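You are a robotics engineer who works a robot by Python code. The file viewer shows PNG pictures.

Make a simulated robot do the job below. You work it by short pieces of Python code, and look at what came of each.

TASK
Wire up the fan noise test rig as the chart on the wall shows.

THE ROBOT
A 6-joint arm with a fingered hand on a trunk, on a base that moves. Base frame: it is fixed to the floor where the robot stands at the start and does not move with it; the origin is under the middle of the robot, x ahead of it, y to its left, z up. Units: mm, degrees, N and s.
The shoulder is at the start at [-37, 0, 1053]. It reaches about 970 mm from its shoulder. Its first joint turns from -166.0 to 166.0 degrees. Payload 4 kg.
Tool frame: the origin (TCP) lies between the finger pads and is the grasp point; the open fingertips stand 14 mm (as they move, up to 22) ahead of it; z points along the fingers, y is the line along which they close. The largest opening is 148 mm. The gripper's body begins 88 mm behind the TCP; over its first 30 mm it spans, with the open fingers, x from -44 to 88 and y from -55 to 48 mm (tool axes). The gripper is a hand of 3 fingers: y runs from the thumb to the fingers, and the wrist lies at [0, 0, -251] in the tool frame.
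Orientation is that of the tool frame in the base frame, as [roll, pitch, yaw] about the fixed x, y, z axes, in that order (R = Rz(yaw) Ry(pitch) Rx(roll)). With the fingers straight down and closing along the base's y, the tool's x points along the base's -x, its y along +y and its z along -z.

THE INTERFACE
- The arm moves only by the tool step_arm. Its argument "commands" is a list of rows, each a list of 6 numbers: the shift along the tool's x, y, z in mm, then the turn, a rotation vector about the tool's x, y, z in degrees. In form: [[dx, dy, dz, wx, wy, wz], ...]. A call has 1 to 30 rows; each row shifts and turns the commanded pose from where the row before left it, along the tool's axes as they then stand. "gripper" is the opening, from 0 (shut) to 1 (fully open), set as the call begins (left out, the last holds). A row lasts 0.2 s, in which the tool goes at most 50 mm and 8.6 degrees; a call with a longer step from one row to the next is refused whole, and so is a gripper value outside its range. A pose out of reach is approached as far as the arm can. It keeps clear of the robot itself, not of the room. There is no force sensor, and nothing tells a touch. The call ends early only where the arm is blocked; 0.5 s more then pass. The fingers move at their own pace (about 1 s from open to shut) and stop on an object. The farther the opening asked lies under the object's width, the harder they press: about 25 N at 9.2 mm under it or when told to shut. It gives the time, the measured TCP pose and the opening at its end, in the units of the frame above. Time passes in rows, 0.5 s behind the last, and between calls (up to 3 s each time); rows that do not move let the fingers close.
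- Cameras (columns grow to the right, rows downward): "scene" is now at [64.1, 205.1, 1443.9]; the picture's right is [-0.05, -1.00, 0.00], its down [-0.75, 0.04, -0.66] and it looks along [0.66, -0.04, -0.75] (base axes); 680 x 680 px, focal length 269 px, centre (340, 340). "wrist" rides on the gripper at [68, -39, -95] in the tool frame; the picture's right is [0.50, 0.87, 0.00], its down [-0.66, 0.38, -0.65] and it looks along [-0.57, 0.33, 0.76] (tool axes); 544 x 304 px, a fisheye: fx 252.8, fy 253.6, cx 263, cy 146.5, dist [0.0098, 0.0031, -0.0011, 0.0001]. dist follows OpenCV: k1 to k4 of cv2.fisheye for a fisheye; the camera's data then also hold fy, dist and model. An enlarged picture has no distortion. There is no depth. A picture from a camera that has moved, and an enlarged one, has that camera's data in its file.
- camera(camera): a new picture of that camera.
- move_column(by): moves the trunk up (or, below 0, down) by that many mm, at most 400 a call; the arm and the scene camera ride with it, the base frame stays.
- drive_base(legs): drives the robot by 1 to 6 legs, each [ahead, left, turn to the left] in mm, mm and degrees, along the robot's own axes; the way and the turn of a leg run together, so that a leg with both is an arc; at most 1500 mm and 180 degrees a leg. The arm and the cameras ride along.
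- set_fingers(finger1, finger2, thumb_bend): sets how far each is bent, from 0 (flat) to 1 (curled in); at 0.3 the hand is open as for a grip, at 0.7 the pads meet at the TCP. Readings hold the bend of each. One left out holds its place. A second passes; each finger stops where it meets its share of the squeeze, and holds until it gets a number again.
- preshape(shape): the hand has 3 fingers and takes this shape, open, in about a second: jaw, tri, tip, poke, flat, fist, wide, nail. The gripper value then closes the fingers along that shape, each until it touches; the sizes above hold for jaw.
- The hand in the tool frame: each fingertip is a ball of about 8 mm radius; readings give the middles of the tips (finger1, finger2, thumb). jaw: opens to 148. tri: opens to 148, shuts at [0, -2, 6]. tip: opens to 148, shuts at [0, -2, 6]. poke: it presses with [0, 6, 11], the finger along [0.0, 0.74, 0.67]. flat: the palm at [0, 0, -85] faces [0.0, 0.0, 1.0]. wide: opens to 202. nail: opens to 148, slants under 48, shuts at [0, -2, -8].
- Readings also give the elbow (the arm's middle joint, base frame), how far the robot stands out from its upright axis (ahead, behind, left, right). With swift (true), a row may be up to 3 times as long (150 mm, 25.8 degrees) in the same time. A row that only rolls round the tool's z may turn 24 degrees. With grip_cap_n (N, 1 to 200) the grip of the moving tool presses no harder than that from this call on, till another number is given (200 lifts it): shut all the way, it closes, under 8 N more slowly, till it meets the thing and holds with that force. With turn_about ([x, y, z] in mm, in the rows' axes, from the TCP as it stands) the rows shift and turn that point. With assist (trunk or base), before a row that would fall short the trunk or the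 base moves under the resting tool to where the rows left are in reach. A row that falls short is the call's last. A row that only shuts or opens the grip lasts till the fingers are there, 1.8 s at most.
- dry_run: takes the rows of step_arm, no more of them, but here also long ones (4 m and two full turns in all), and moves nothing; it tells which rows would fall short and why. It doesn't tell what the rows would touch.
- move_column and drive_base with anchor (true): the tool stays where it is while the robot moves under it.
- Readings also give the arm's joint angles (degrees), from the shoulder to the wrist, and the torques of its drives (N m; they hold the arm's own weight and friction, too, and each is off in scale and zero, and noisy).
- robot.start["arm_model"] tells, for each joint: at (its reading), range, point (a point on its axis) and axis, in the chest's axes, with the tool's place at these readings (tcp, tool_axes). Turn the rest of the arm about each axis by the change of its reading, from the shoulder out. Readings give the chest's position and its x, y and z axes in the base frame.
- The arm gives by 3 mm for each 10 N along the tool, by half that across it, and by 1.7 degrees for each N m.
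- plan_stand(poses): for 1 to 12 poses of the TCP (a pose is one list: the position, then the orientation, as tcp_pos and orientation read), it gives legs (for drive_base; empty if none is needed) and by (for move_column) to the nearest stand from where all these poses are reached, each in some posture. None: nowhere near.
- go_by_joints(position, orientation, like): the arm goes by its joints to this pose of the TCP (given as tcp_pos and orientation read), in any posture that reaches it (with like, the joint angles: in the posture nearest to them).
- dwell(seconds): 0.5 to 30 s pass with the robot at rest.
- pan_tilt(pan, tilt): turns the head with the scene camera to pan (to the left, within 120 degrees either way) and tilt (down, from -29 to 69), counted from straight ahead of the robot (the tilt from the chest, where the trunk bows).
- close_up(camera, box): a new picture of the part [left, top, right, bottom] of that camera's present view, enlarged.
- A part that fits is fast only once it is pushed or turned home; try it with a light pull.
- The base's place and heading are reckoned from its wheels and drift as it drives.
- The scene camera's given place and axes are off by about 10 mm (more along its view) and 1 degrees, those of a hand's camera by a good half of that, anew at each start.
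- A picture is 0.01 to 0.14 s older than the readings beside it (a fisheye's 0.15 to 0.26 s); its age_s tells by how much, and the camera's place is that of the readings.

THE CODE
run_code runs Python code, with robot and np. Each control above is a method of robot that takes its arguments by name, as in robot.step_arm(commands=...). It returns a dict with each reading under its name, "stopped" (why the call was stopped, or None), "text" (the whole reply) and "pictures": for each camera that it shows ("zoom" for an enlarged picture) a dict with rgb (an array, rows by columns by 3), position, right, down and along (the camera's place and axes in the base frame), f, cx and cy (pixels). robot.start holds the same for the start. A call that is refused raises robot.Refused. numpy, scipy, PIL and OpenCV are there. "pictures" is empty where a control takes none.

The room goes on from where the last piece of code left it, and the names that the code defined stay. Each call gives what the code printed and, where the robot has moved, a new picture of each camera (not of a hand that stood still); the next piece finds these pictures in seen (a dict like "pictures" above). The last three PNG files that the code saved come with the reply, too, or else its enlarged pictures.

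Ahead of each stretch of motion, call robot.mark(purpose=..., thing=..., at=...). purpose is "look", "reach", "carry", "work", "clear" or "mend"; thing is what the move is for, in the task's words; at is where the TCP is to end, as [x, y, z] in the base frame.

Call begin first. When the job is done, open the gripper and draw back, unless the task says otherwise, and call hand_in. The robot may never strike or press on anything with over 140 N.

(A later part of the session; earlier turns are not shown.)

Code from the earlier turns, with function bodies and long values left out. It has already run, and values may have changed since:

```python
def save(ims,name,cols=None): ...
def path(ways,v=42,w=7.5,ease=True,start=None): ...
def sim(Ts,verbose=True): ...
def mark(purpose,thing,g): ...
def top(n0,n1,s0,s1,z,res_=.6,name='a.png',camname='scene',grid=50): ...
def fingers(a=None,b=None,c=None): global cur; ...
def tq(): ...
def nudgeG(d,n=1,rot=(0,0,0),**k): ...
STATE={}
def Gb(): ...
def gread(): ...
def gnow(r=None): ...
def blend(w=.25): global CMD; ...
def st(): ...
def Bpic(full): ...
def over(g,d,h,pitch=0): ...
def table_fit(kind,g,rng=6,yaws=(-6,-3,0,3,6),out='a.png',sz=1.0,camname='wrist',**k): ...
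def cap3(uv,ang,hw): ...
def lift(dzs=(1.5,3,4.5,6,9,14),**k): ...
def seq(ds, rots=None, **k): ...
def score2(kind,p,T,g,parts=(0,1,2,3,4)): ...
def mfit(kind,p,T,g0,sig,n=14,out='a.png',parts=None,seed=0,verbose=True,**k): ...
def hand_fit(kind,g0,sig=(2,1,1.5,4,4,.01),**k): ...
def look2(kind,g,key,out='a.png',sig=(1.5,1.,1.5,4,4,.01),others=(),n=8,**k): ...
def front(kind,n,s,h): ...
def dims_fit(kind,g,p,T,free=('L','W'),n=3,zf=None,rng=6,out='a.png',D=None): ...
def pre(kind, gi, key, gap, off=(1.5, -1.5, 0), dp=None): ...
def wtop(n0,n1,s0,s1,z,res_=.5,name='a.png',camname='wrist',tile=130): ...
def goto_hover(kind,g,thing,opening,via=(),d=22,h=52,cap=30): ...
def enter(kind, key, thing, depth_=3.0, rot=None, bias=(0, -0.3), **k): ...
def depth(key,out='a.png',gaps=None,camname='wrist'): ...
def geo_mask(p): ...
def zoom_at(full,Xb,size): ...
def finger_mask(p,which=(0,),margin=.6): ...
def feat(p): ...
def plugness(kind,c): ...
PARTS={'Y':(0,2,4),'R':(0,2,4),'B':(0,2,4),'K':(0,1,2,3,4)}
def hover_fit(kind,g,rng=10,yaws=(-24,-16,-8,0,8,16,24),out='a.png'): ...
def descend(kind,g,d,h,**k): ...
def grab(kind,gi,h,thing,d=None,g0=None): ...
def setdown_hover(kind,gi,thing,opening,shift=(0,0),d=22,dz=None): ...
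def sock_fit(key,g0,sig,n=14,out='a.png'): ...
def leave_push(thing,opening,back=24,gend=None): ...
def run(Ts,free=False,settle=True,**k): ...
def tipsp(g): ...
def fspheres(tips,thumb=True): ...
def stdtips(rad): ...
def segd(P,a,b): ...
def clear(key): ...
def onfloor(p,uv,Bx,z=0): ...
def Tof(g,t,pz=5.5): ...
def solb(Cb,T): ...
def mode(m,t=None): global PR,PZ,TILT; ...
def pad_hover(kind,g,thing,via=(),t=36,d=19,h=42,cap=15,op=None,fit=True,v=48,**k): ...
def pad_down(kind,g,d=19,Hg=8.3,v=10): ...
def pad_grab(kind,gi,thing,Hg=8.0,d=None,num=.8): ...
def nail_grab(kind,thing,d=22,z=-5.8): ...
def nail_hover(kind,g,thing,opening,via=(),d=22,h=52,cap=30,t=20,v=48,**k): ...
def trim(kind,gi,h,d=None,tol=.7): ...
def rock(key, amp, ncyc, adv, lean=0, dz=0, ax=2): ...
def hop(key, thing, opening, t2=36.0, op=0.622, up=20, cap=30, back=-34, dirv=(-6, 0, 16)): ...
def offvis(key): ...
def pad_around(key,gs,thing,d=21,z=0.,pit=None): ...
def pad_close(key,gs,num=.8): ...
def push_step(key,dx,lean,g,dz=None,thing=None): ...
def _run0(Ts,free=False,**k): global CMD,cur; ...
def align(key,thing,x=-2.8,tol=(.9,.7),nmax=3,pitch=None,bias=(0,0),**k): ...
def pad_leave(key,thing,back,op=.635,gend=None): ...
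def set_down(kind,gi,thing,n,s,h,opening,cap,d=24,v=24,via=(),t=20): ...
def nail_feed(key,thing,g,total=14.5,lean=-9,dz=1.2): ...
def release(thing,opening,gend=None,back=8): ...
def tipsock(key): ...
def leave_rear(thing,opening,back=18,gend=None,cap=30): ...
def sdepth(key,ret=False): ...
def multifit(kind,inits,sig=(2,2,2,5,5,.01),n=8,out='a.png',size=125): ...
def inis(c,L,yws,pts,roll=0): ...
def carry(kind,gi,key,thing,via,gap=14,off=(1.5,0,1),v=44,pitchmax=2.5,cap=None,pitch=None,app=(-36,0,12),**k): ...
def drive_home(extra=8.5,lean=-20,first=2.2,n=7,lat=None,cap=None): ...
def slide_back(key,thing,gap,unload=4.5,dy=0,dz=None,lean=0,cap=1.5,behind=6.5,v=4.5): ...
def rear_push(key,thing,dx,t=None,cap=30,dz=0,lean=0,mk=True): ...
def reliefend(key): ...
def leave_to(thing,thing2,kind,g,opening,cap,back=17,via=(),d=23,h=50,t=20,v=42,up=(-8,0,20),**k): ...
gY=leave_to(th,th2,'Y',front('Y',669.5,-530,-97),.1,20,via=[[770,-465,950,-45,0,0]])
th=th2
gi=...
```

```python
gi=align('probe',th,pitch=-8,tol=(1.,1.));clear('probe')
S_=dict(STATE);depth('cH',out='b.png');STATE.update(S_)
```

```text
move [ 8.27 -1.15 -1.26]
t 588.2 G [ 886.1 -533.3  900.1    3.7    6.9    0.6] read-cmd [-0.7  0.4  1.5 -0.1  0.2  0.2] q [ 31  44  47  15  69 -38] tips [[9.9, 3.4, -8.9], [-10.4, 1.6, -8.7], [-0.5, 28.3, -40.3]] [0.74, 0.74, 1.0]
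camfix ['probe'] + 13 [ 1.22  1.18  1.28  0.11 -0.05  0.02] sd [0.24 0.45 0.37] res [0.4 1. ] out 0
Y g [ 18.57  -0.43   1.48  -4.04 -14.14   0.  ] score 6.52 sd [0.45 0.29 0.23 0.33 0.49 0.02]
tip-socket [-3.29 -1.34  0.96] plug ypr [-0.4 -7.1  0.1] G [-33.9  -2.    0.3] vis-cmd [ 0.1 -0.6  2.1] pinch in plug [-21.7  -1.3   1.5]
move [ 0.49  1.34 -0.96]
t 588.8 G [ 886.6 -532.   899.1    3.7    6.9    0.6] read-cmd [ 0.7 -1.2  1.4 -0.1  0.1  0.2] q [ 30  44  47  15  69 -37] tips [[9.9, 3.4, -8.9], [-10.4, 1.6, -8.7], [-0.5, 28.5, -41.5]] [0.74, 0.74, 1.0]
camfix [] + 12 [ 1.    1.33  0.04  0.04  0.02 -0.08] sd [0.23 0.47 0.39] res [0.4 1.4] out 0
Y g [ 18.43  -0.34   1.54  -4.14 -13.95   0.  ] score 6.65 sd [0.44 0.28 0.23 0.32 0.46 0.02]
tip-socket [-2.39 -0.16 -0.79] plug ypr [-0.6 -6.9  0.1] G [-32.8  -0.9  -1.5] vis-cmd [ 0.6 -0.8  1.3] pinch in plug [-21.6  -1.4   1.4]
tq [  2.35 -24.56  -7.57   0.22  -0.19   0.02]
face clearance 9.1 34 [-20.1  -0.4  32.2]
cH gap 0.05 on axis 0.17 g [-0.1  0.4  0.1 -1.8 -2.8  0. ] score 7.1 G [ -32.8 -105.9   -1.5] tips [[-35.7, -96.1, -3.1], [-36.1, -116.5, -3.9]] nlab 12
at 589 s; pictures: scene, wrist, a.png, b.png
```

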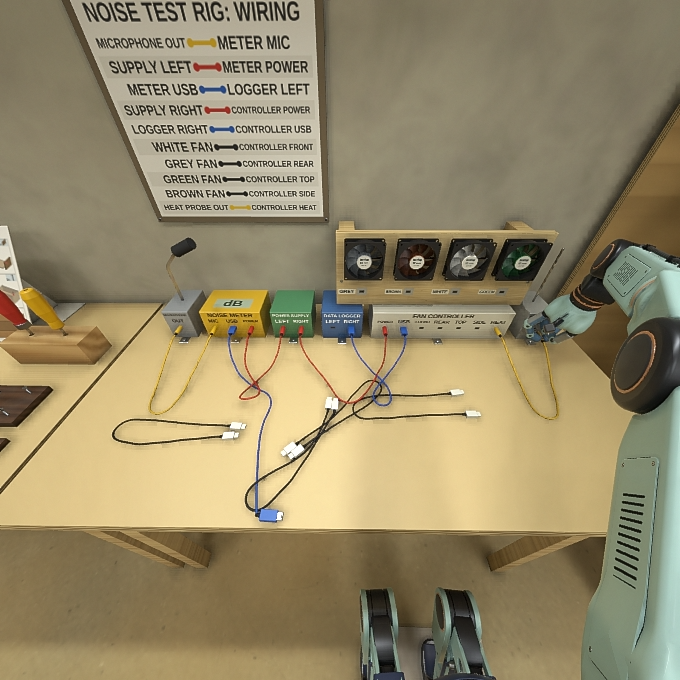

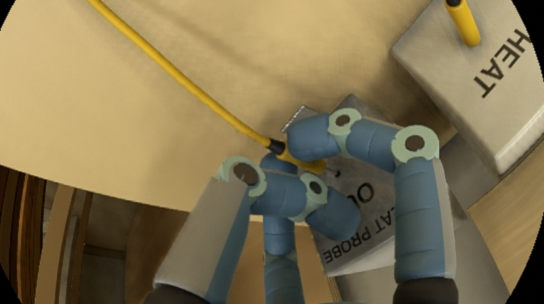

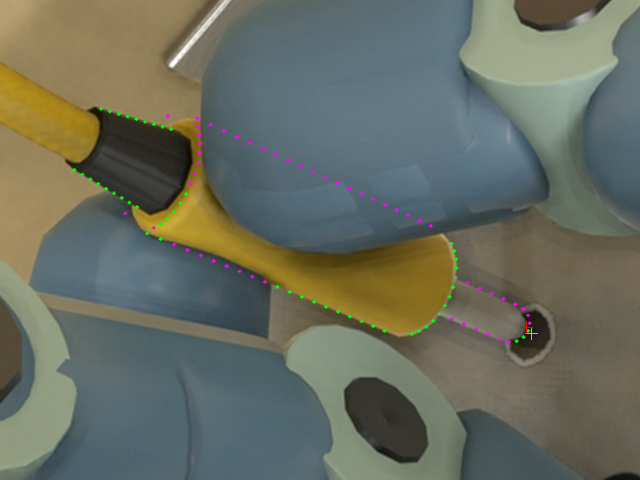

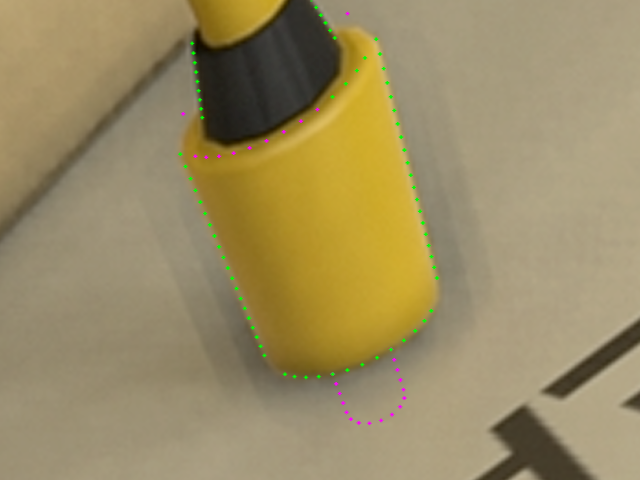

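```python
mark('work',th,gnow()+[23,0,6,0,-20,0])
seq([[1.8,.1,.5],[2.,0,0],[2,0,1.],[1.6,0,1.4],[1.2,0,1.2]],[(0,0,0)]*3+[(0,-1.5,0)]*2);tq()
gi=look2('Y',gi+[-1.5,0,-1.5,0,4,0],'probe',sig=(2,1,1.5,3,4,.01),n=12,parts=PARTS['Y']);clear('probe')
```

```text
t 590.3 G [ 895.2 -531.9  903.2    3.7    3.9    0.4] read-cmd [-1.9 -0.7 -0.6 -0.   0.2  0.1] q [ 31  43  48  17  66 -39] tips [[10.3, 1.9, -8.7], [-10.3, 0.6, -8.5], [-0.5, 28.5, -41.5]] [0.74, 0.74, 1.0]
tq [  1.67 -25.4   -8.68   0.71  -0.96   0.04]
camfix [] + 10 [-0.45  1.62 -0.11  0.09  0.02 -0.01] sd [0.26 0.47 0.4 ] res [0.5 1.4] out 0
Y g [16.58  0.39 -0.52 -2.83 -8.86  0.  ] score 6.28 sd [0.49 0.31 0.27 0.34 0.46 0.02]
tip-socket [2.28 0.77 1.09] plug ypr [ 0.8 -4.8  0.3] G [-26.2  -0.9   1.8] vis-cmd [-1.3 -0.9  0.4] pinch in plug [-20.6  -1.4   0.8]
face clearance 4.2 34 [-15.2  -0.5  36.1]
at 590 s; pictures: scene, wrist, a.png
```

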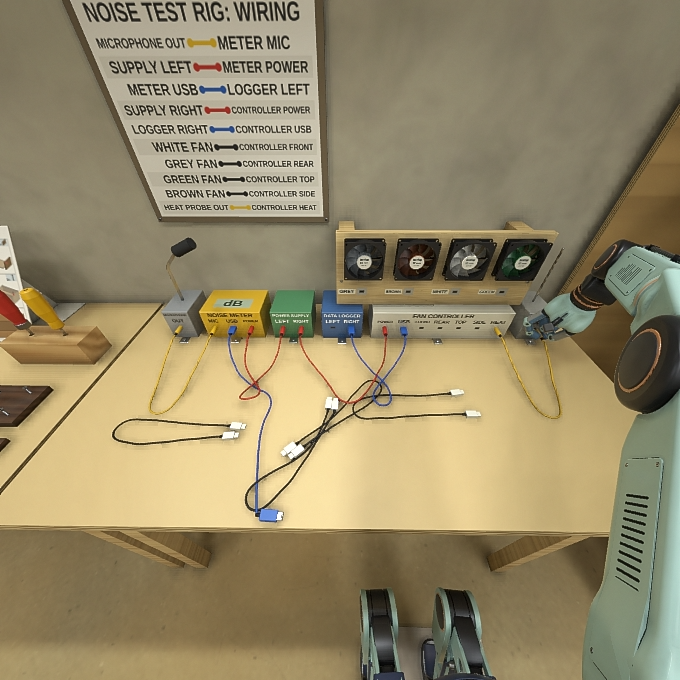

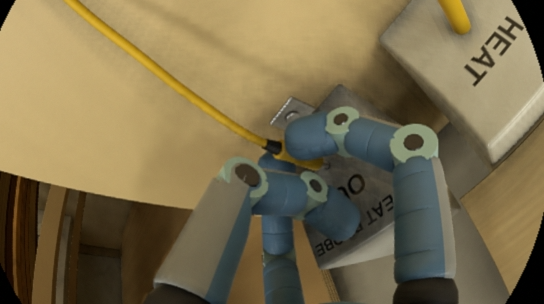

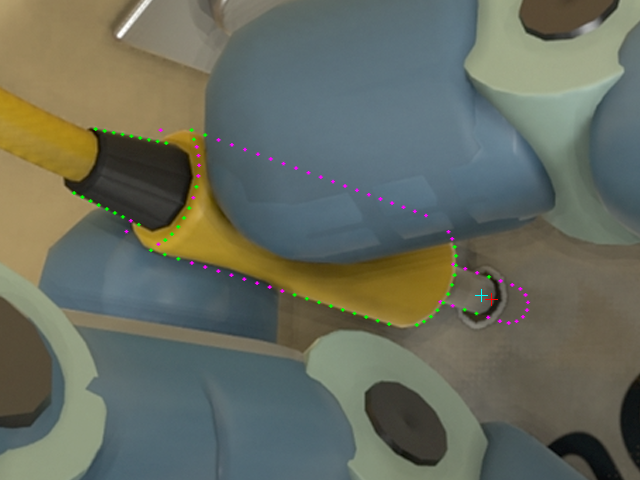

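```python
drive_home(extra=7,lean=-20,first=1.5,n=8,cap=36);clear('probe')
```

```text
gap 9.8 lat [ 0.  -0.3  1.7]
t 592.6 G [ 910.2 -532.2  906.8    3.8  -16.    -0.9] read-cmd [-3.7  2.  -0.5 -0.4  0.3  0.4] q [ 33  34  72  42  40 -62] tips [[10.7, -0.7, -9.3], [-9.9, -2.8, -10.2], [0.2, 27.8, -39.7]] [0.75, 0.76, 1.0]
tq [ -0.31 -24.01 -11.14   1.38  -1.19   0.1 ]
probe gap 1.86 on axis 1.75 g [-1.9  0.1  0.   0.2 -0.1  0. ] score 6.4 G [-12.6  -0.4   5. ] tips [[-18.2, 9.9, 0.4], [-19.3, -10.8, 0.2]] nlab 9
face clearance 2.4 14 [-12.9 -29.5  12. ]
at 593 s; pictures: scene, wrist, a.png
```

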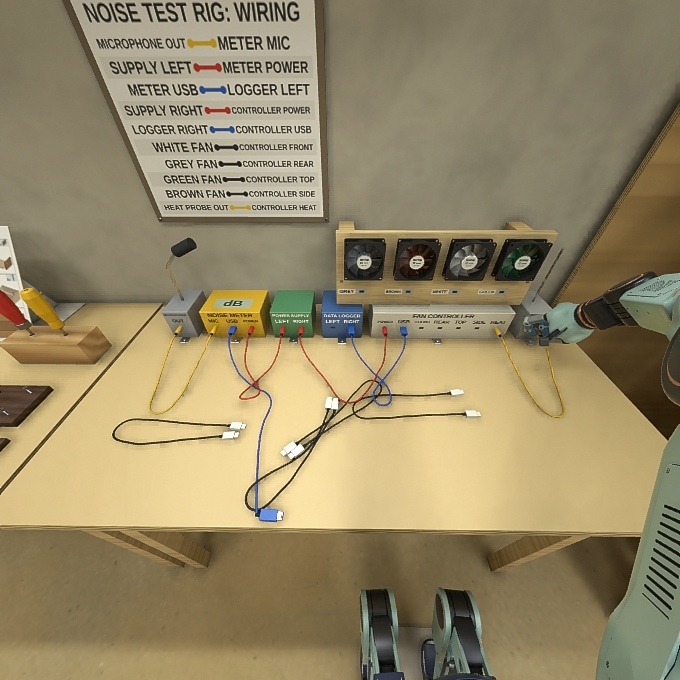

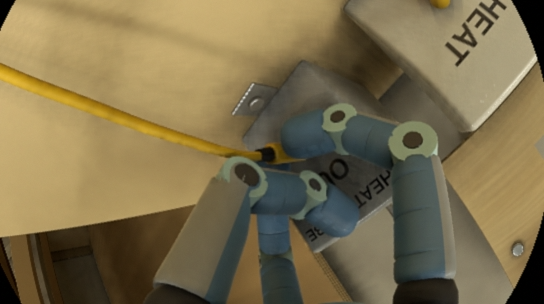

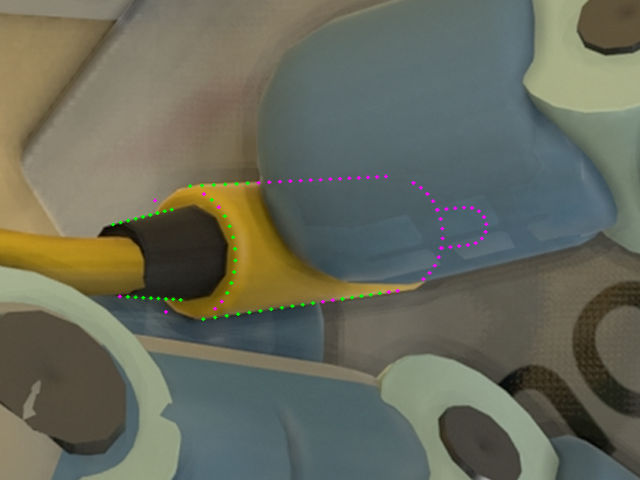

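```python
seq([[2.2,0,.2]]*2,[(0,-1.5,0)]*2);tq();depth('probe');clear('probe')
```

```text
t 593.5 G [ 914.6 -532.2  907.2    3.9  -19.    -1.1] read-cmd [-4.8 -0.1 -1.6 -0.1  0.2 -0.1] q [ 34  34  74  48  37 -68] tips [[10.9, -1.6, -11.4], [-9.9, -2.7, -11.8], [0.2, 27.8, -39.7]] [0.75, 0.76, 1.0]
tq [ -1.1  -25.78 -12.5    2.03  -1.5    0.04]
probe gap 0.08 on axis 0.13 g [-0.1 -0.1  0.2  0.4 -0.1  0. ] score 6.6 G [-9.1 -0.9  5.4] tips [[-16.5, 9.5, 1.4], [-16.4, -11.3, 1.5]] nlab 9
face clearance 0.2 14 [-10.7 -29.9  13.8]
at 594 s; pictures: scene, wrist, a.png
```

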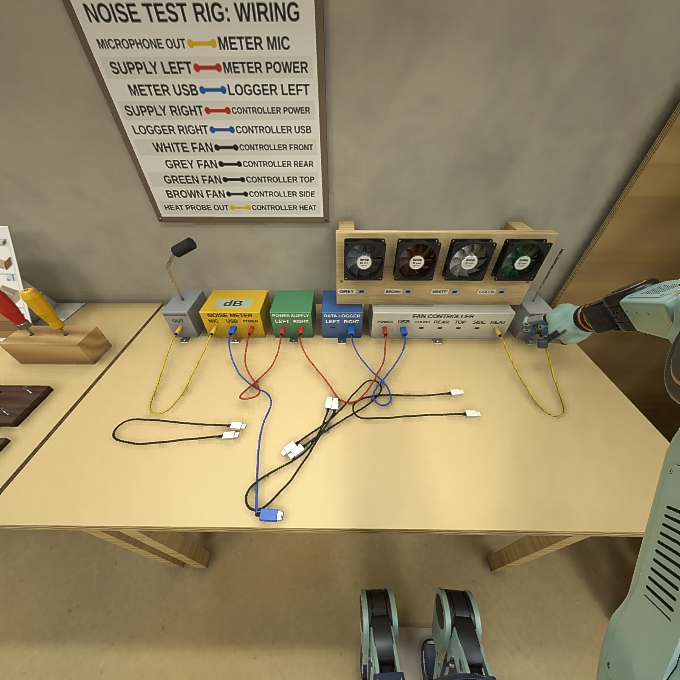

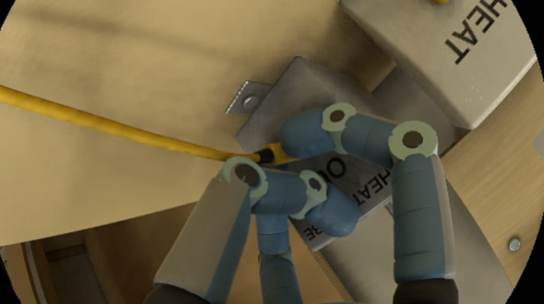

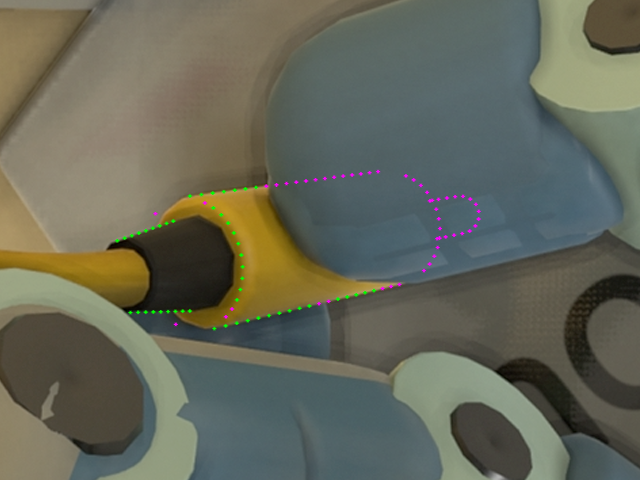

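```python
top(460,900,-340,200,866,res_=.42,name='a.png');top(640,800,-160,40,866,res_=.18,name='b.png');top(465,700,-20,180,866,res_=.22,name='c.png');None
```

```text
px->n=900-0.42*y, s=200-0.42*x
px->n=800-0.18*y, s=40-0.18*x
px->n=700-0.22*y, s=180-0.22*x
at 594 s; pictures: a.png, b.png, c.png
```

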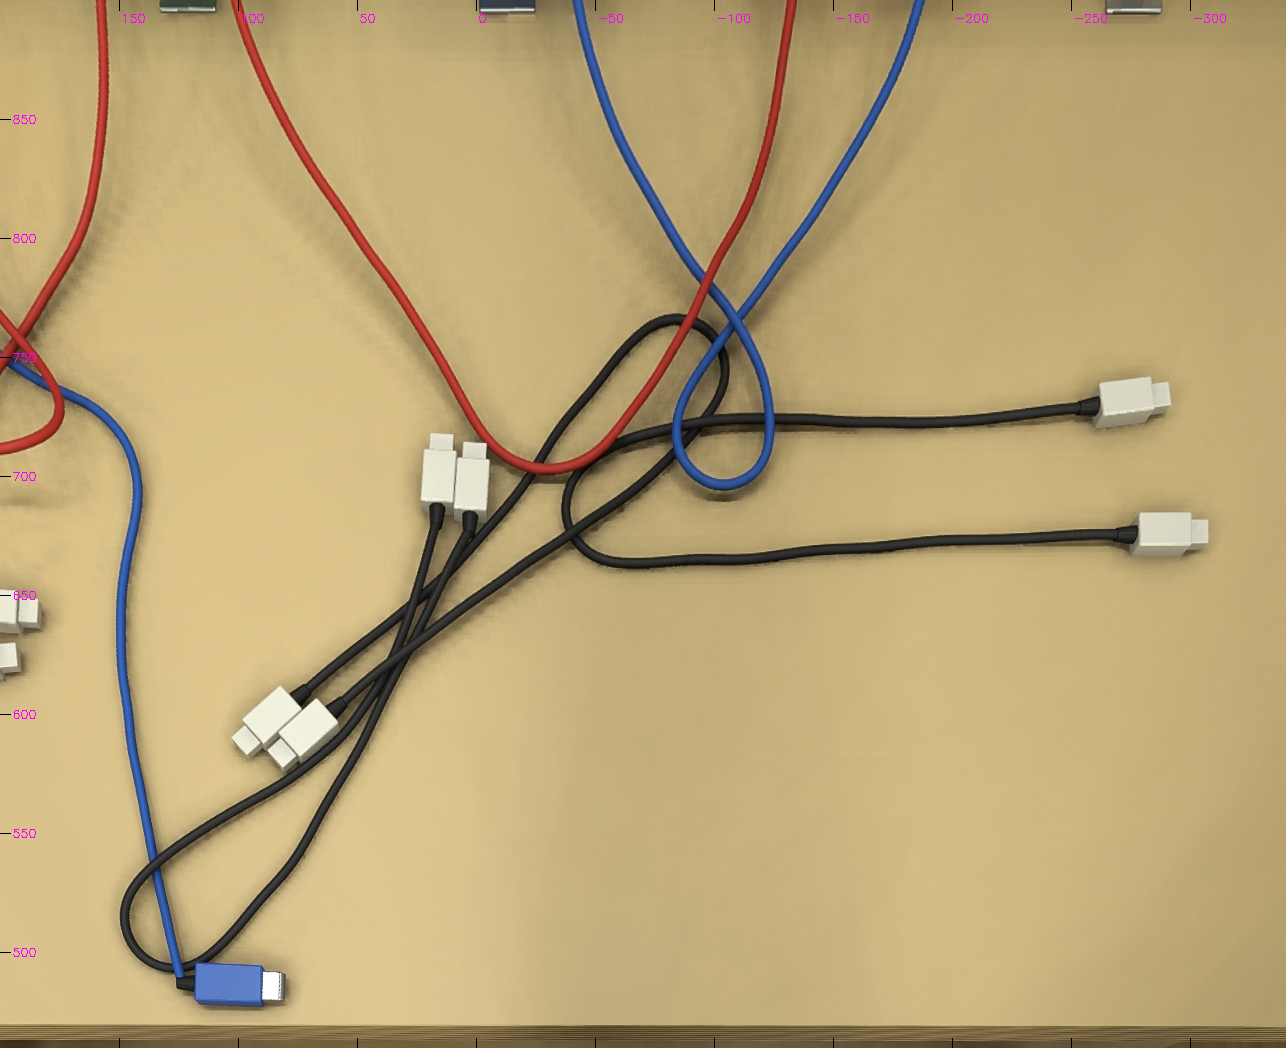

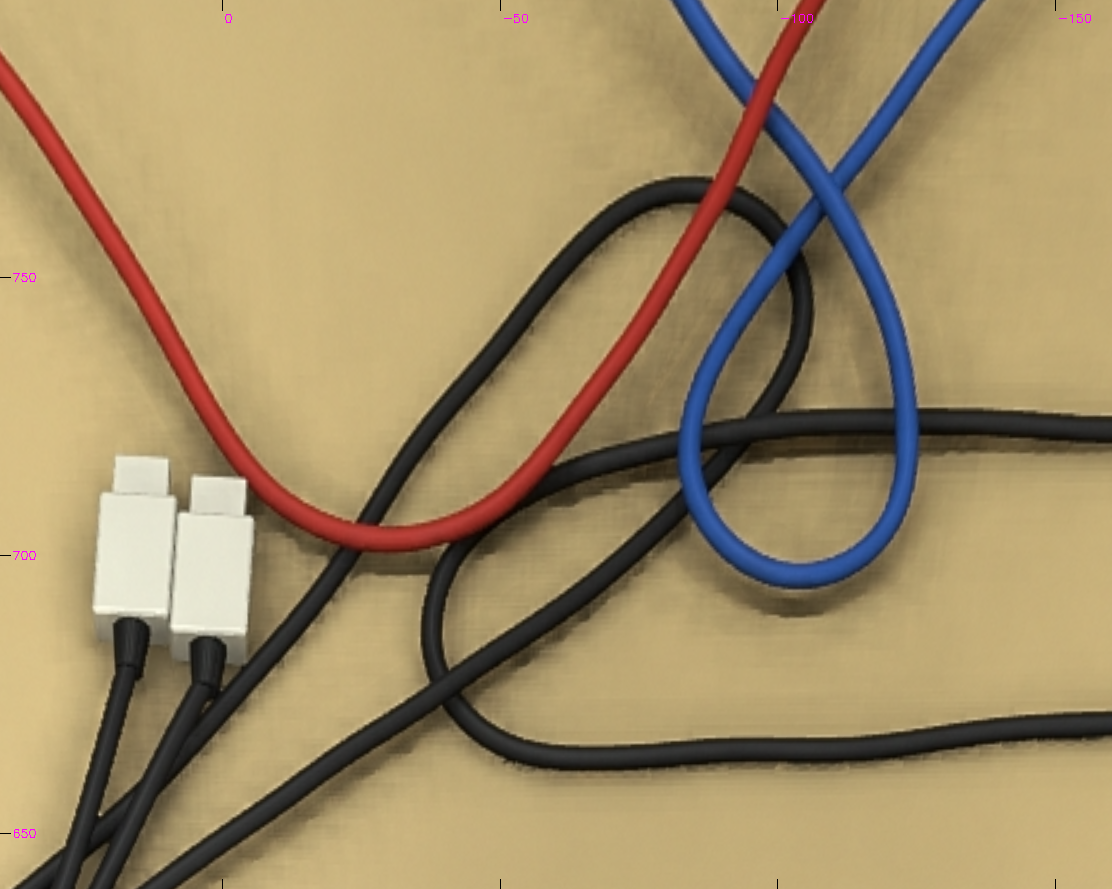

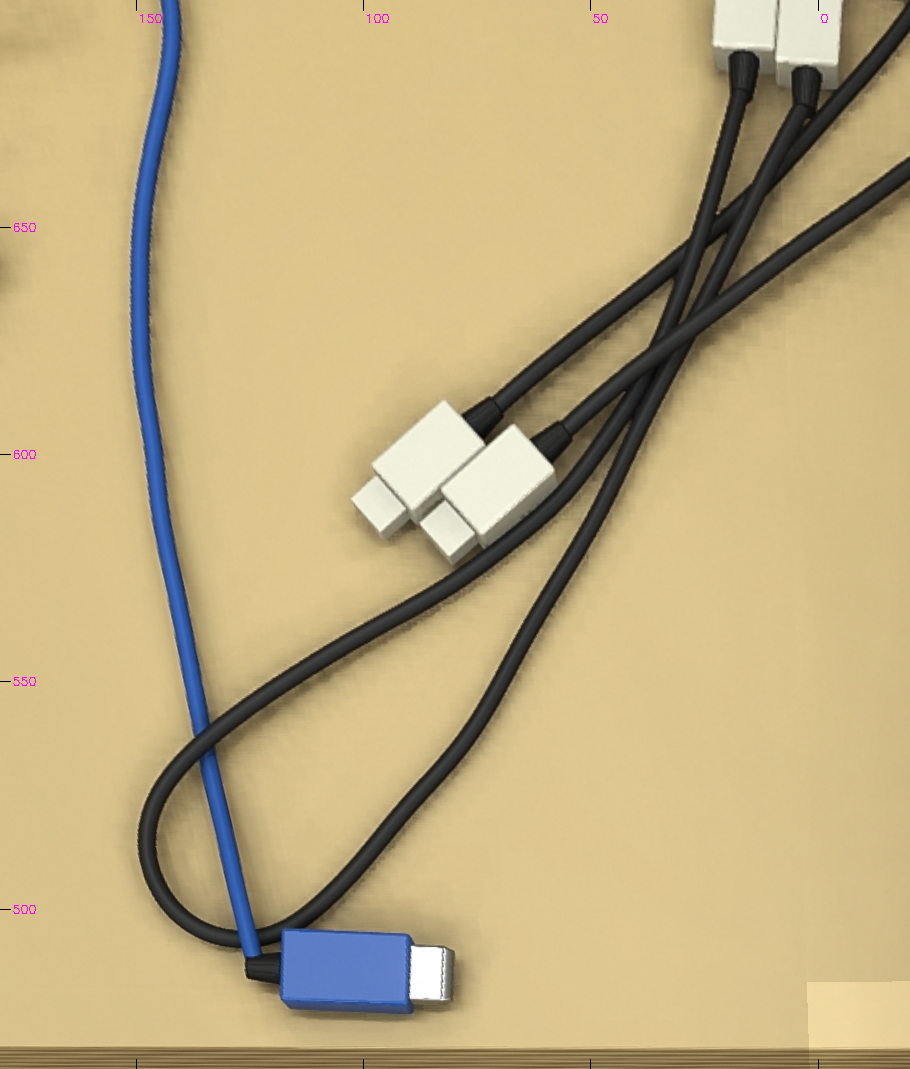

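```python
def leave_to(thing,thing2,kind,g,opening,cap,back=17,via=(),d=23,h=50,t=20,v=42,up=((-2,0,3),(-3,0,7),(-5,0,12)),out_=(-22,0,22),**k):
    g0=gnow();mark('clear',thing,g0+[-back-10,0,22,0,0,0])
    n=int(np.ceil(back/6.5));seq([[-back/n,0,.1]]*n+[list(u) for u in up],settle=False,grip_cap_n=1.5)
    mode('nail',t);g2=gnow();gh=over(g,d,h)
    Ts=path([g2+[*out_,0,-g2[4]*.4,0],*via,gh],v=v,w=8)
    if not sim(Ts)[0]:return
    mark('reach',thing2,over(g,d,5));run(Ts,gripper=opening,grip_cap_n=cap,free=True,settle=False);fingers(None,1.0,None);blend(.3)
    return hover_fit(kind,g,**k)
th2='white plug of a black lead (controller front)'
gK=leave_to(th,th2,'K',front('K',731.5,-273,-84),.15,20,back=9,via=[[790,-420,965,-35,0,0]],d=20,h=48);th=th2
save(sdepth('probe'),'b.png')
```

```text
t 595.0 G [ 895.6 -532.2  929.4    3.9  -19.    -1.1] read-cmd [-0.1  1.   0.7 -0.1  0.  -0.1] q [ 35  30  77  48  39 -68] tips [[8.5, 0.4, -10.5], [-6.5, -0.6, -12.6], [0.8, 27.6, -38.3]] [0.75, 0.76, 1.0]
sim ok True n 14 end [ -5.  11. 102. -25.  57. 103.   0.] min [ -5.   7.  74. -25.  39. -68.   0.] max [ 35.  31. 103.  48.  57. 103.   0.] min|J6| 39.0 maxstep [ 4.  4.  5. 11.  6. 15.]
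t 598.3 G [ 730.6 -263.9  913.8  -84.1    0.    -0. ] read-cmd [ 0.1  0.3  0.6 -0.3 -0.  -0.1] q [ -5  11 102 -25  57 103] tips [[15.5, 8.6, -8.2], [-16.6, 9.0, -8.4], [-0.6, -18.7, -7.8]] [0.7, 0.7, 0.57]
t 599.6 G [ 730.6 -263.9  913.8  -84.1    0.    -0. ] read-cmd [ 0.5 -0.2  1.7 -0.2 -0.  -0.1] q [ -5  11 102 -25  58 103] tips [[15.5, 8.6, -8.2], [-16.6, 9.0, -8.4], [0.5, 23.3, -34.4]] [0.7, 0.7, 0.94]
tips in G [[3.1, 15.5, -0.8], [3.4, -16.6, -0.5], [7.9, 0.5, 28.8]]
K g [ 733.04 -279.69  866.39  -82.8     0.      0.  ] score 6.97 sd [0.11 0.21 0.23 0.11 0.02 0.02]
table by vision 862.5
probe [-1.03 -0.32 -0.   -0.11 -1.08  0.  ] 8.0
at 600 s; pictures: scene, wrist, a.png, b.png
```

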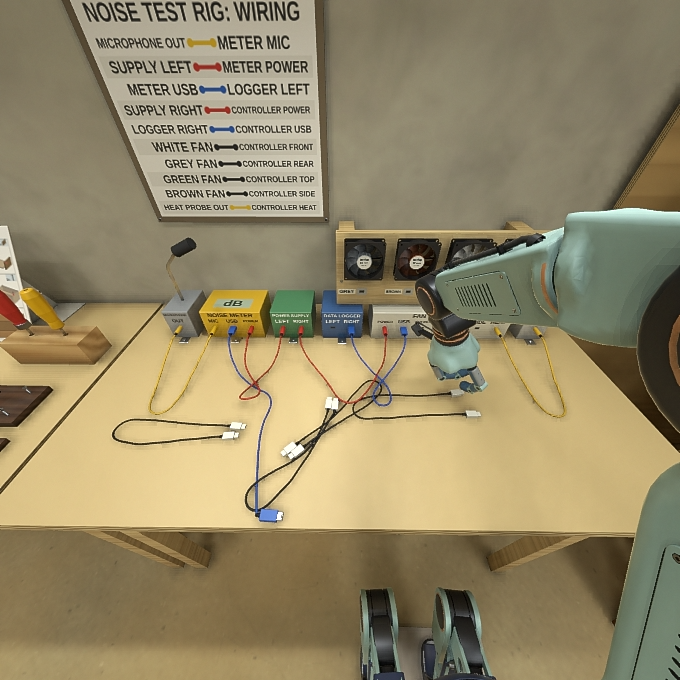

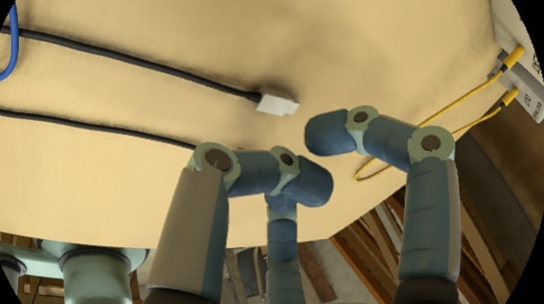

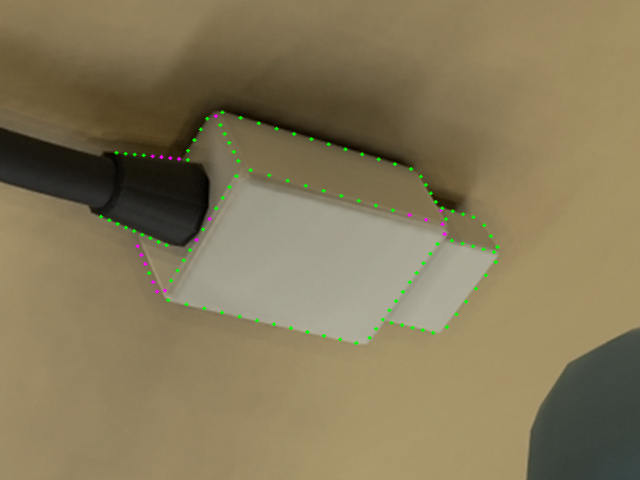

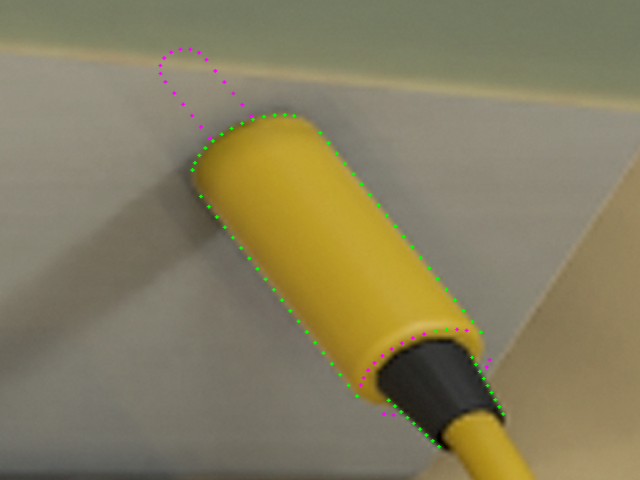

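```python
gi=descend('K',gK,20,5.4)
```

```text
t 601.4 G [ 730.5 -259.8  871.8  -82.8    0.     0. ] read-cmd [-0.1 -0.3 -0.  -0.  -0.1 -0.1] q [ -6  14 105 -28  52 106] tips [[15.5, 8.6, -8.2], [-16.6, 9.0, -8.4], [-0.2, 27.3, -39.9]] [0.7, 0.7, 1.0]
tq [ -0.19 -16.76  -6.31  -0.27   0.1    0.06]
K g [20.38  0.52 -4.8  -0.4   0.    0.  ] score 5.43 sd [0.28 0.24 0.21 0.23 0.02 0.02]
at 601 s; pictures: scene, wrist, a.png
```

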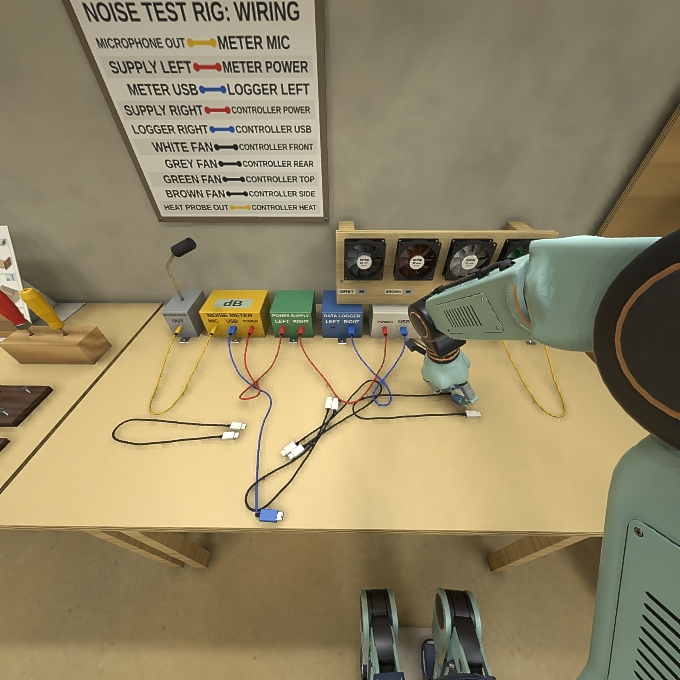

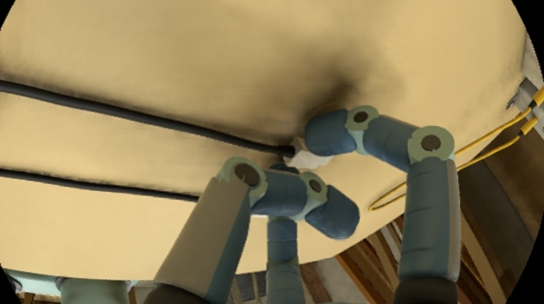

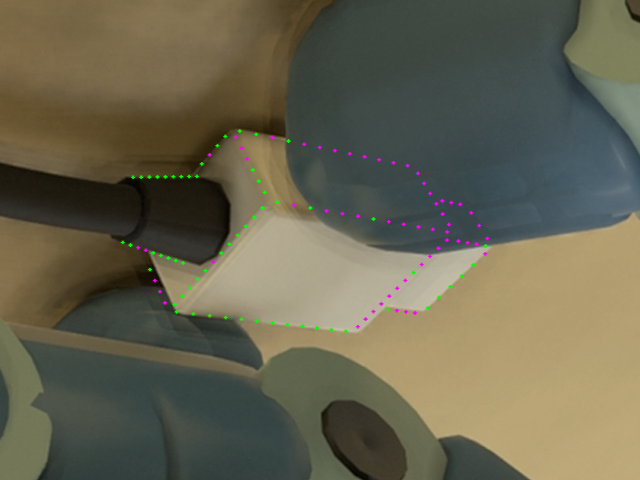

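```python
nudgeG([2.5,.3,0],settle=False);gi=nail_grab('K',th,d=19,z=-5.8)
```

```text
t 602.1 G [ 731.1 -262.3  871.8  -82.8    0.     0. ] read-cmd [-0.1  0.6 -0.  -0.  -0.1 -0.1] q [ -5  14 105 -28  52 106] tips [[15.5, 8.6, -8.2], [-16.6, 9.0, -8.4], [0.1, 27.9, -40.5]] [0.7, 0.7, 1.0]
t 603.2 G [ 731.1 -262.3  871.8  -82.8    0.     0. ] read-cmd [ 0.2  0.8  0.3 -0.  -0.1 -0.1] q [ -5  14 105 -28  52 106] tips [[12.9, 4.9, -8.2], [-13.8, 4.0, -7.7], [-1.2, 27.0, -39.4]] [0.72, 0.72, 1.0]
tips in G [[-0.4, 12.9, -2.1], [-1.1, -13.8, -2.8], [9.7, -1.2, 34.8]]
tq [ -0.38 -15.57  -6.    -0.13   0.12   0.03]
t 604.5 G [ 731.1 -262.3  887.8  -82.8    0.     0. ] read-cmd [-1.4  0.6 -1.2 -0.  -0.1 -0.1] q [ -5  13 104 -27  53 104] tips [[12.9, 4.9, -8.2], [-13.8, 4.0, -7.7], [-1.2, 27.0, -39.4]] [0.72, 0.72, 1.0]
tq [ -0.2  -15.84  -6.48  -0.35   0.13   0.06]
[[-0.4, 12.9, -2.1], [-1.1, -13.8, -2.8], [9.7, -1.2, 34.8]]
K g [14.57  0.4  -6.32 -1.12  1.19 -2.73] score 5.26 sd [0.42 0.33 0.31 0.29 0.31 0.74]
tips in plug [[-15.3, 12.0, 4.5], [-15.4, -14.6, 2.5]]
at 605 s; pictures: scene, wrist, a.png
```

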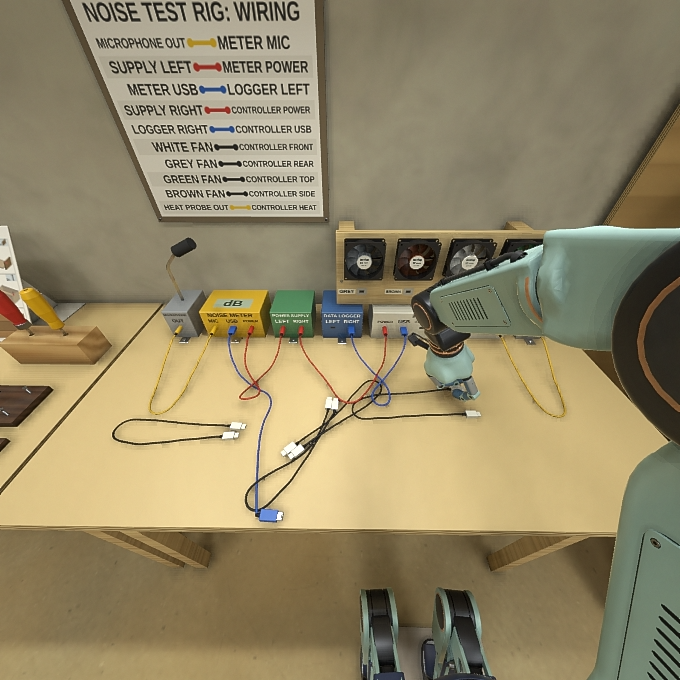

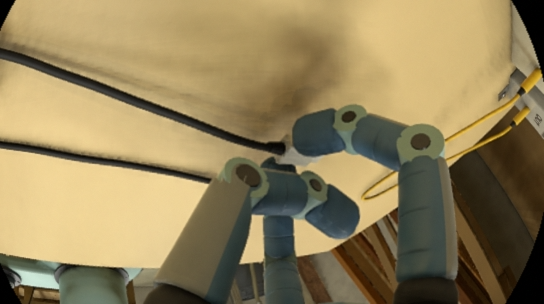

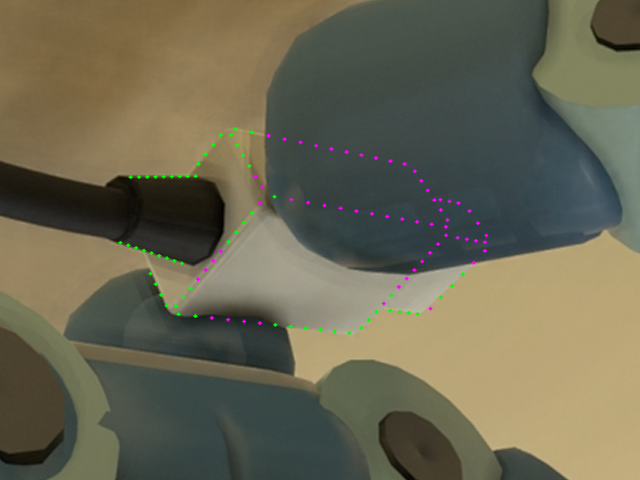

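```python
gi=carry('K',gi,'cF',th,via=[[770,-252,915,-50,0,0]],gap=8,off=(1,0,0),pitch=-3);clear('cF')
```

```text
sim ok True n 13 end [ 3. 21. 88.  8. 37. -9.  0.] min [ -5.   9.  88. -27.  33.  -9.   0.] max [  3.  21. 105.   8.  53. 104.   0.] min|J6| 33.0 maxstep [ 1.  6.  8.  8.  3. 14.]
t 607.6 G [ 888.2 -227.7  907.     1.    -3.     2.8] read-cmd [ 0.4  0.4 -0.5 -0.1 -0.1  0.2] q [ 3 21 88  8 36 -9] tips [[13.0, 4.6, -8.2], [-13.8, 4.0, -7.7], [-1.2, 27.0, -39.4]] [0.72, 0.72, 1.0]
tq [  0.34 -19.43  -7.11   0.17  -0.43   0.01]
camfix [] + 30 [ 1.51  1.03  0.99 -0.02  0.11 -0.09] sd [0.15 0.15 0.34] res [0.3 1.3] out 0
K g [14.9  -0.45 -5.99 -3.8  -1.14 -2.01] score 6.62 sd [0.38 0.28 0.26 0.26 0.31 0.63]
tip-socket [-7.83 -1.53  0.19] plug ypr [-3.1 -4.   1.1] G [-31.1  -1.2   4.8] vis-cmd [ 0.7 -0.3 -0.3] pinch in plug [-15.7  -1.1   3.8]
face clearance 13.1 15 [-24.1 -38.1  16.2]
at 608 s; pictures: scene, wrist, a.png
```

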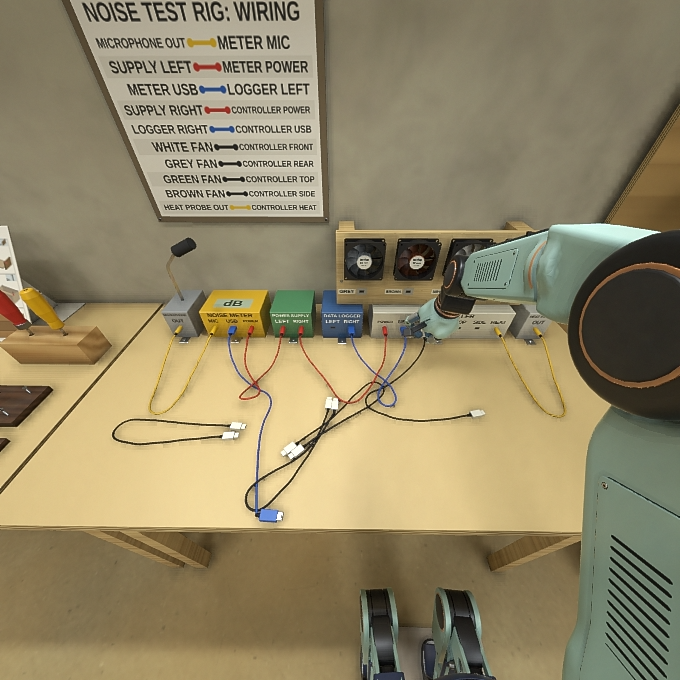

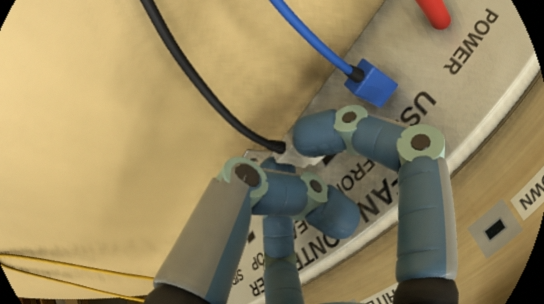

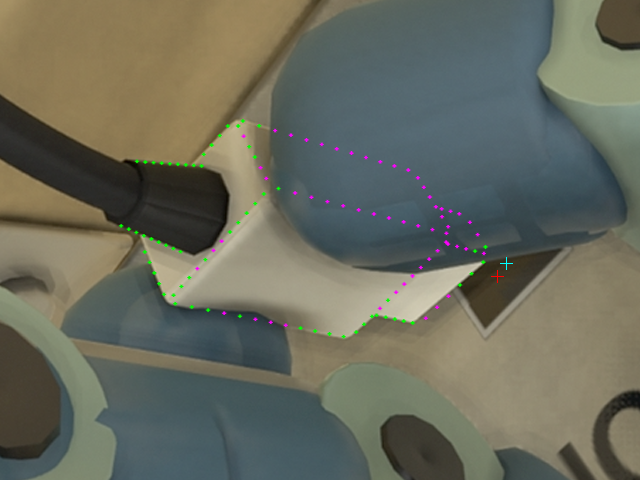

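```python
gi=align('cF',th,x=-2.2,tol=(.7,.55));clear('cF')
```

```text
move [ 5.65  0.28 -0.19]
t 608.7 G [ 893.8 -227.5  906.8    4.1   -3.     2.8] read-cmd [-0.7  0.2 -0.5  0.  -0.1  0.1] q [  3  22  86  10  38 -14] tips [[13.0, 4.6, -8.2], [-13.8, 4.0, -7.7], [-1.2, 27.0, -39.4]] [0.72, 0.72, 1.0]
camfix [] + 26 [ 1.15  0.8   0.59 -0.02  0.18 -0.15] sd [0.15 0.18 0.37] res [0.3 0.9] out 0
K g [15.   -1.26 -5.97 -5.54 -2.24 -0.55] score 7.25 sd [0.35 0.27 0.25 0.25 0.3  0.56]
tip-socket [-1.14 -0.77  0.65] plug ypr [-1.6 -5.   2.5] G [-24.5  -0.6   5.1] vis-cmd [ 1.6 -0.1  0.2] pinch in plug [-15.8  -0.7   4.1]
move [-1.06  0.3  -0.64]
t 609.7 G [ 892.8 -227.2  906.2    5.9   -2.8    0.3] read-cmd [ 1.6 -0.6  0.9 -0.1 -0.2  0.1] q [  2  22  86   7  37 -13] tips [[13.0, 4.6, -8.2], [-13.8, 4.0, -7.7], [-1.2, 27.0, -39.4]] [0.72, 0.72, 1.0]
camfix [] + 22 [ 1.59  1.22  0.58 -0.13  0.24 -0.01] sd [0.16 0.2  0.4 ] res [0.3 1.3] out 0
K g [15.01 -1.47 -5.76 -6.91 -3.4  -0.34] score 7.33 sd [0.36 0.27 0.25 0.24 0.3  0.6 ]
tip-socket [-1.39 -0.95  0.83] plug ypr [-1.3 -6.2  0.3] G [-24.8  -0.8   5. ] vis-cmd [ 2.4 -0.6  0.7] pinch in plug [-15.7  -0.9   4.2]
move [-0.81  0.95 -0.83]
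t 610.6 G [ 892.  -226.2  905.3    5.9   -2.8    0.3] read-cmd [ 2.2 -1.  -1.3 -0.1 -0.2  0.1] q [  2  22  87   7  37 -13] tips [[13.0, 4.6, -8.2], [-13.8, 4.0, -7.7], [-1.2, 27.0, -39.4]] [0.72, 0.72, 1.0]
camfix [] + 21 [ 2.66  0.27  2.16 -0.03  0.14 -0.08] sd [0.15 0.21 0.36] res [0.4 2.2] out 0
K g [15.11 -1.72 -5.84 -7.04 -3.51  0.16] score 7.65 sd [0.36 0.27 0.25 0.24 0.3  0.58]
tip-socket [-1.7  -0.76  0.12] plug ypr [-1.5 -6.3  0.8] G [-25.2  -0.4   4.3] vis-cmd [ 2.8 -1.1  0.9] pinch in plug [-15.8  -0.6   4.3]
tq [  0.17 -19.68  -7.49   0.08  -0.37   0.07]
face clearance 4.2 19 [-15.2 -50.1  41. ]
at 611 s; pictures: scene, wrist, a.png
```

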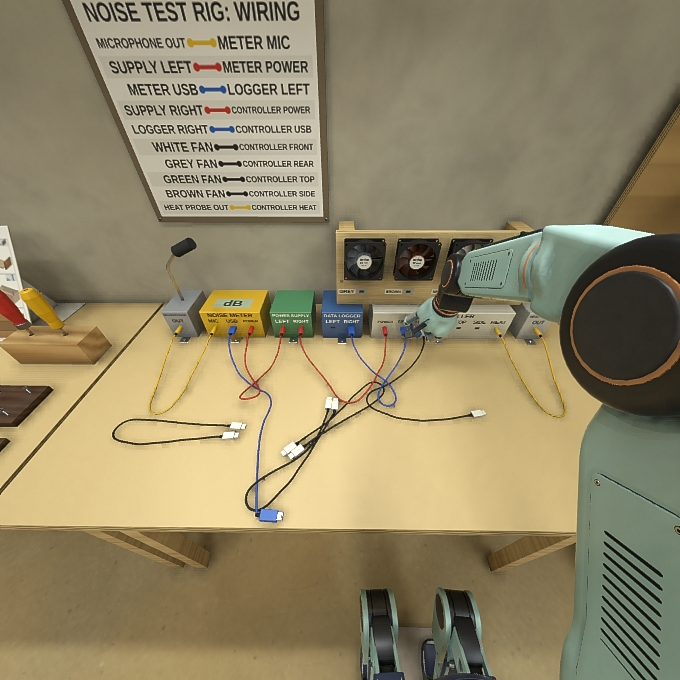

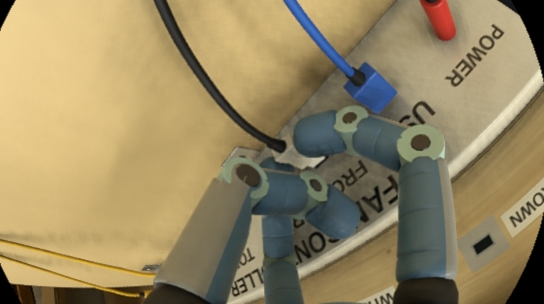

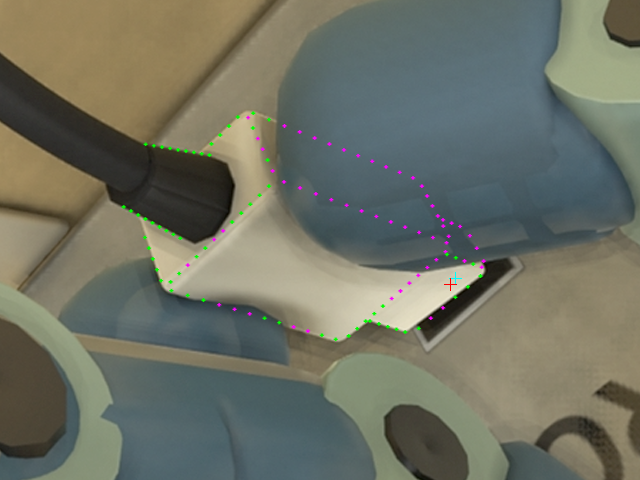

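```python
gi=nail_feed('cF',th,gi,total=13,lean=-10,dz=2.2);clear('cF')
```

```text
t 612.3 G [ 905.  -225.7  907.5    6.   -12.8   -0.8] read-cmd [-1.3  1.1 -2.4 -0.1  0.3  0.1] q [  2  20  94  11  23 -17] tips [[12.7, 4.6, -8.9], [-12.7, -0.5, -9.9], [-0.1, 28.1, -38.8]] [0.72, 0.73, 1.0]
tq [ -0.49 -20.65 -10.46   0.38  -2.04   0.01]
camfix [] + 22 [ 1.89  0.93  0.35 -0.09  0.05 -0.13] sd [0.15 0.21 0.29] res [0.3 1.5] out 0
K g [  7.95  -1.15  -7.37 -12.6    3.59  -1.25] score 6.62 sd [0.32 0.27 0.25 0.22 0.25 0.66]
tip-socket [1.58 0.27 0.51] plug ypr [-7.  -8.7  0.7] G [-15.8   1.5   4.8] vis-cmd [-0.8  0.3 -0.8] pinch in plug [-11.8  -1.5   4.7]
[[-12.0, 11.5, 5.4], [-11.5, -14.4, 4.0]]
face clearance 1.7 14 [-12.2 -30.   12.9]
at 612 s; pictures: scene, wrist, a.png
```

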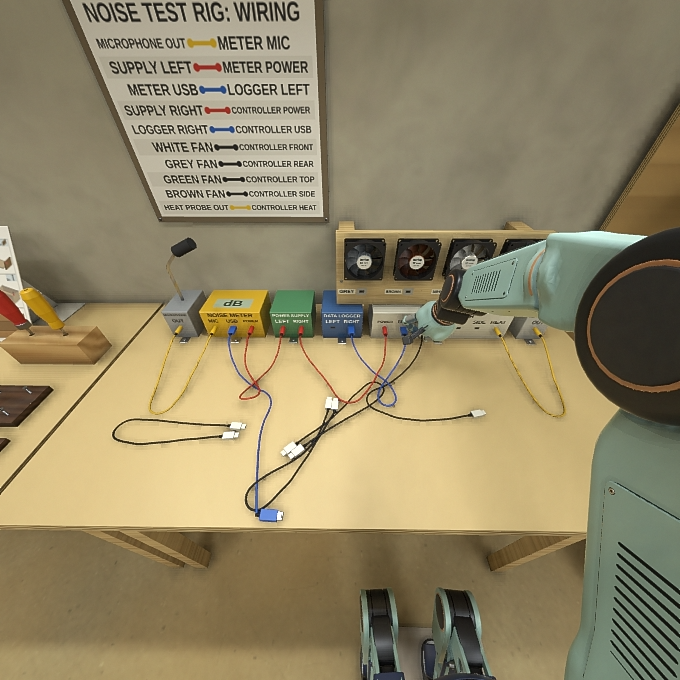

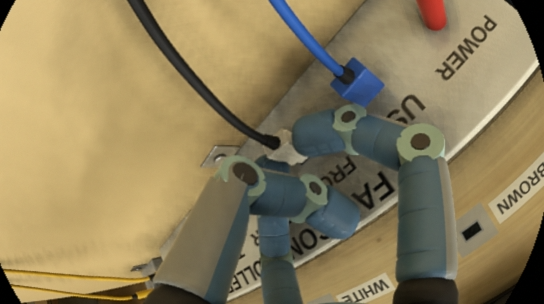

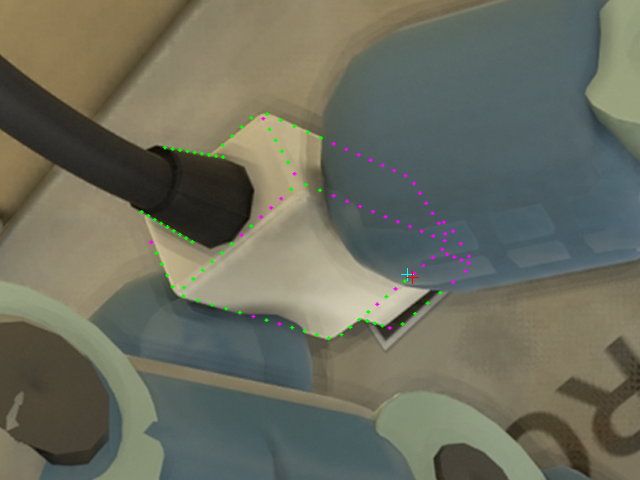

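```python
seq([[0,-1.2,1.3],[.5,-1.,1.2],[1.5,-.3,.7],[1.7,0,.3]],[(0,-1,-1.5),(0,-1,-1.5),(0,-1,-1),(0,-1,-1)],grip_cap_n=30);tq()
gi=look2('K',gi+[-1,1,-1.5,7,8,0],'cF',sig=(2.5,1,1.5,4,4,2.5),n=14,parts=PARTS['K']);print(tipsp(gi));clear('cF')
```

```text
t 613.6 G [ 908.7 -228.2  911.     1.1  -16.7   -1. ] read-cmd [-2.2  1.5 -0.5  0.2 -0.1 -0.1] q [ 1 19 97  2 16 -5] tips [[13.9, 3.8, -9.1], [-13.2, -0.6, -9.7], [0.1, 29.2, -40.0]] [0.72, 0.73, 1.0]
tq [  1.03 -18.92  -8.76  -0.08  -1.63   0.12]
camfix [] + 24 [ 1.55  1.05  1.05 -0.11  0.39  0.17] sd [0.17 0.2  0.28] res [ 0.4 29.7] out 1
K g [ 2.7   1.68 -9.73 -6.63 18.33 -2.37] score 6.48 sd [0.31 0.28 0.28 0.4  0.26 0.59]
tip-socket [1.75 0.7  0.68] plug ypr [-5.3  1.8 -1.7] G [-11.6  -0.2   9.5] vis-cmd [-0.3  1.1  0.5] pinch in plug [-8.5 -2.3  5.2]
[[-8.1, 11.4, 6.4], [-8.9, -16.0, 4.0]]
face clearance -2.1 4 [-8.4 33.2 18.5]
at 614 s; pictures: scene, wrist, a.png
```

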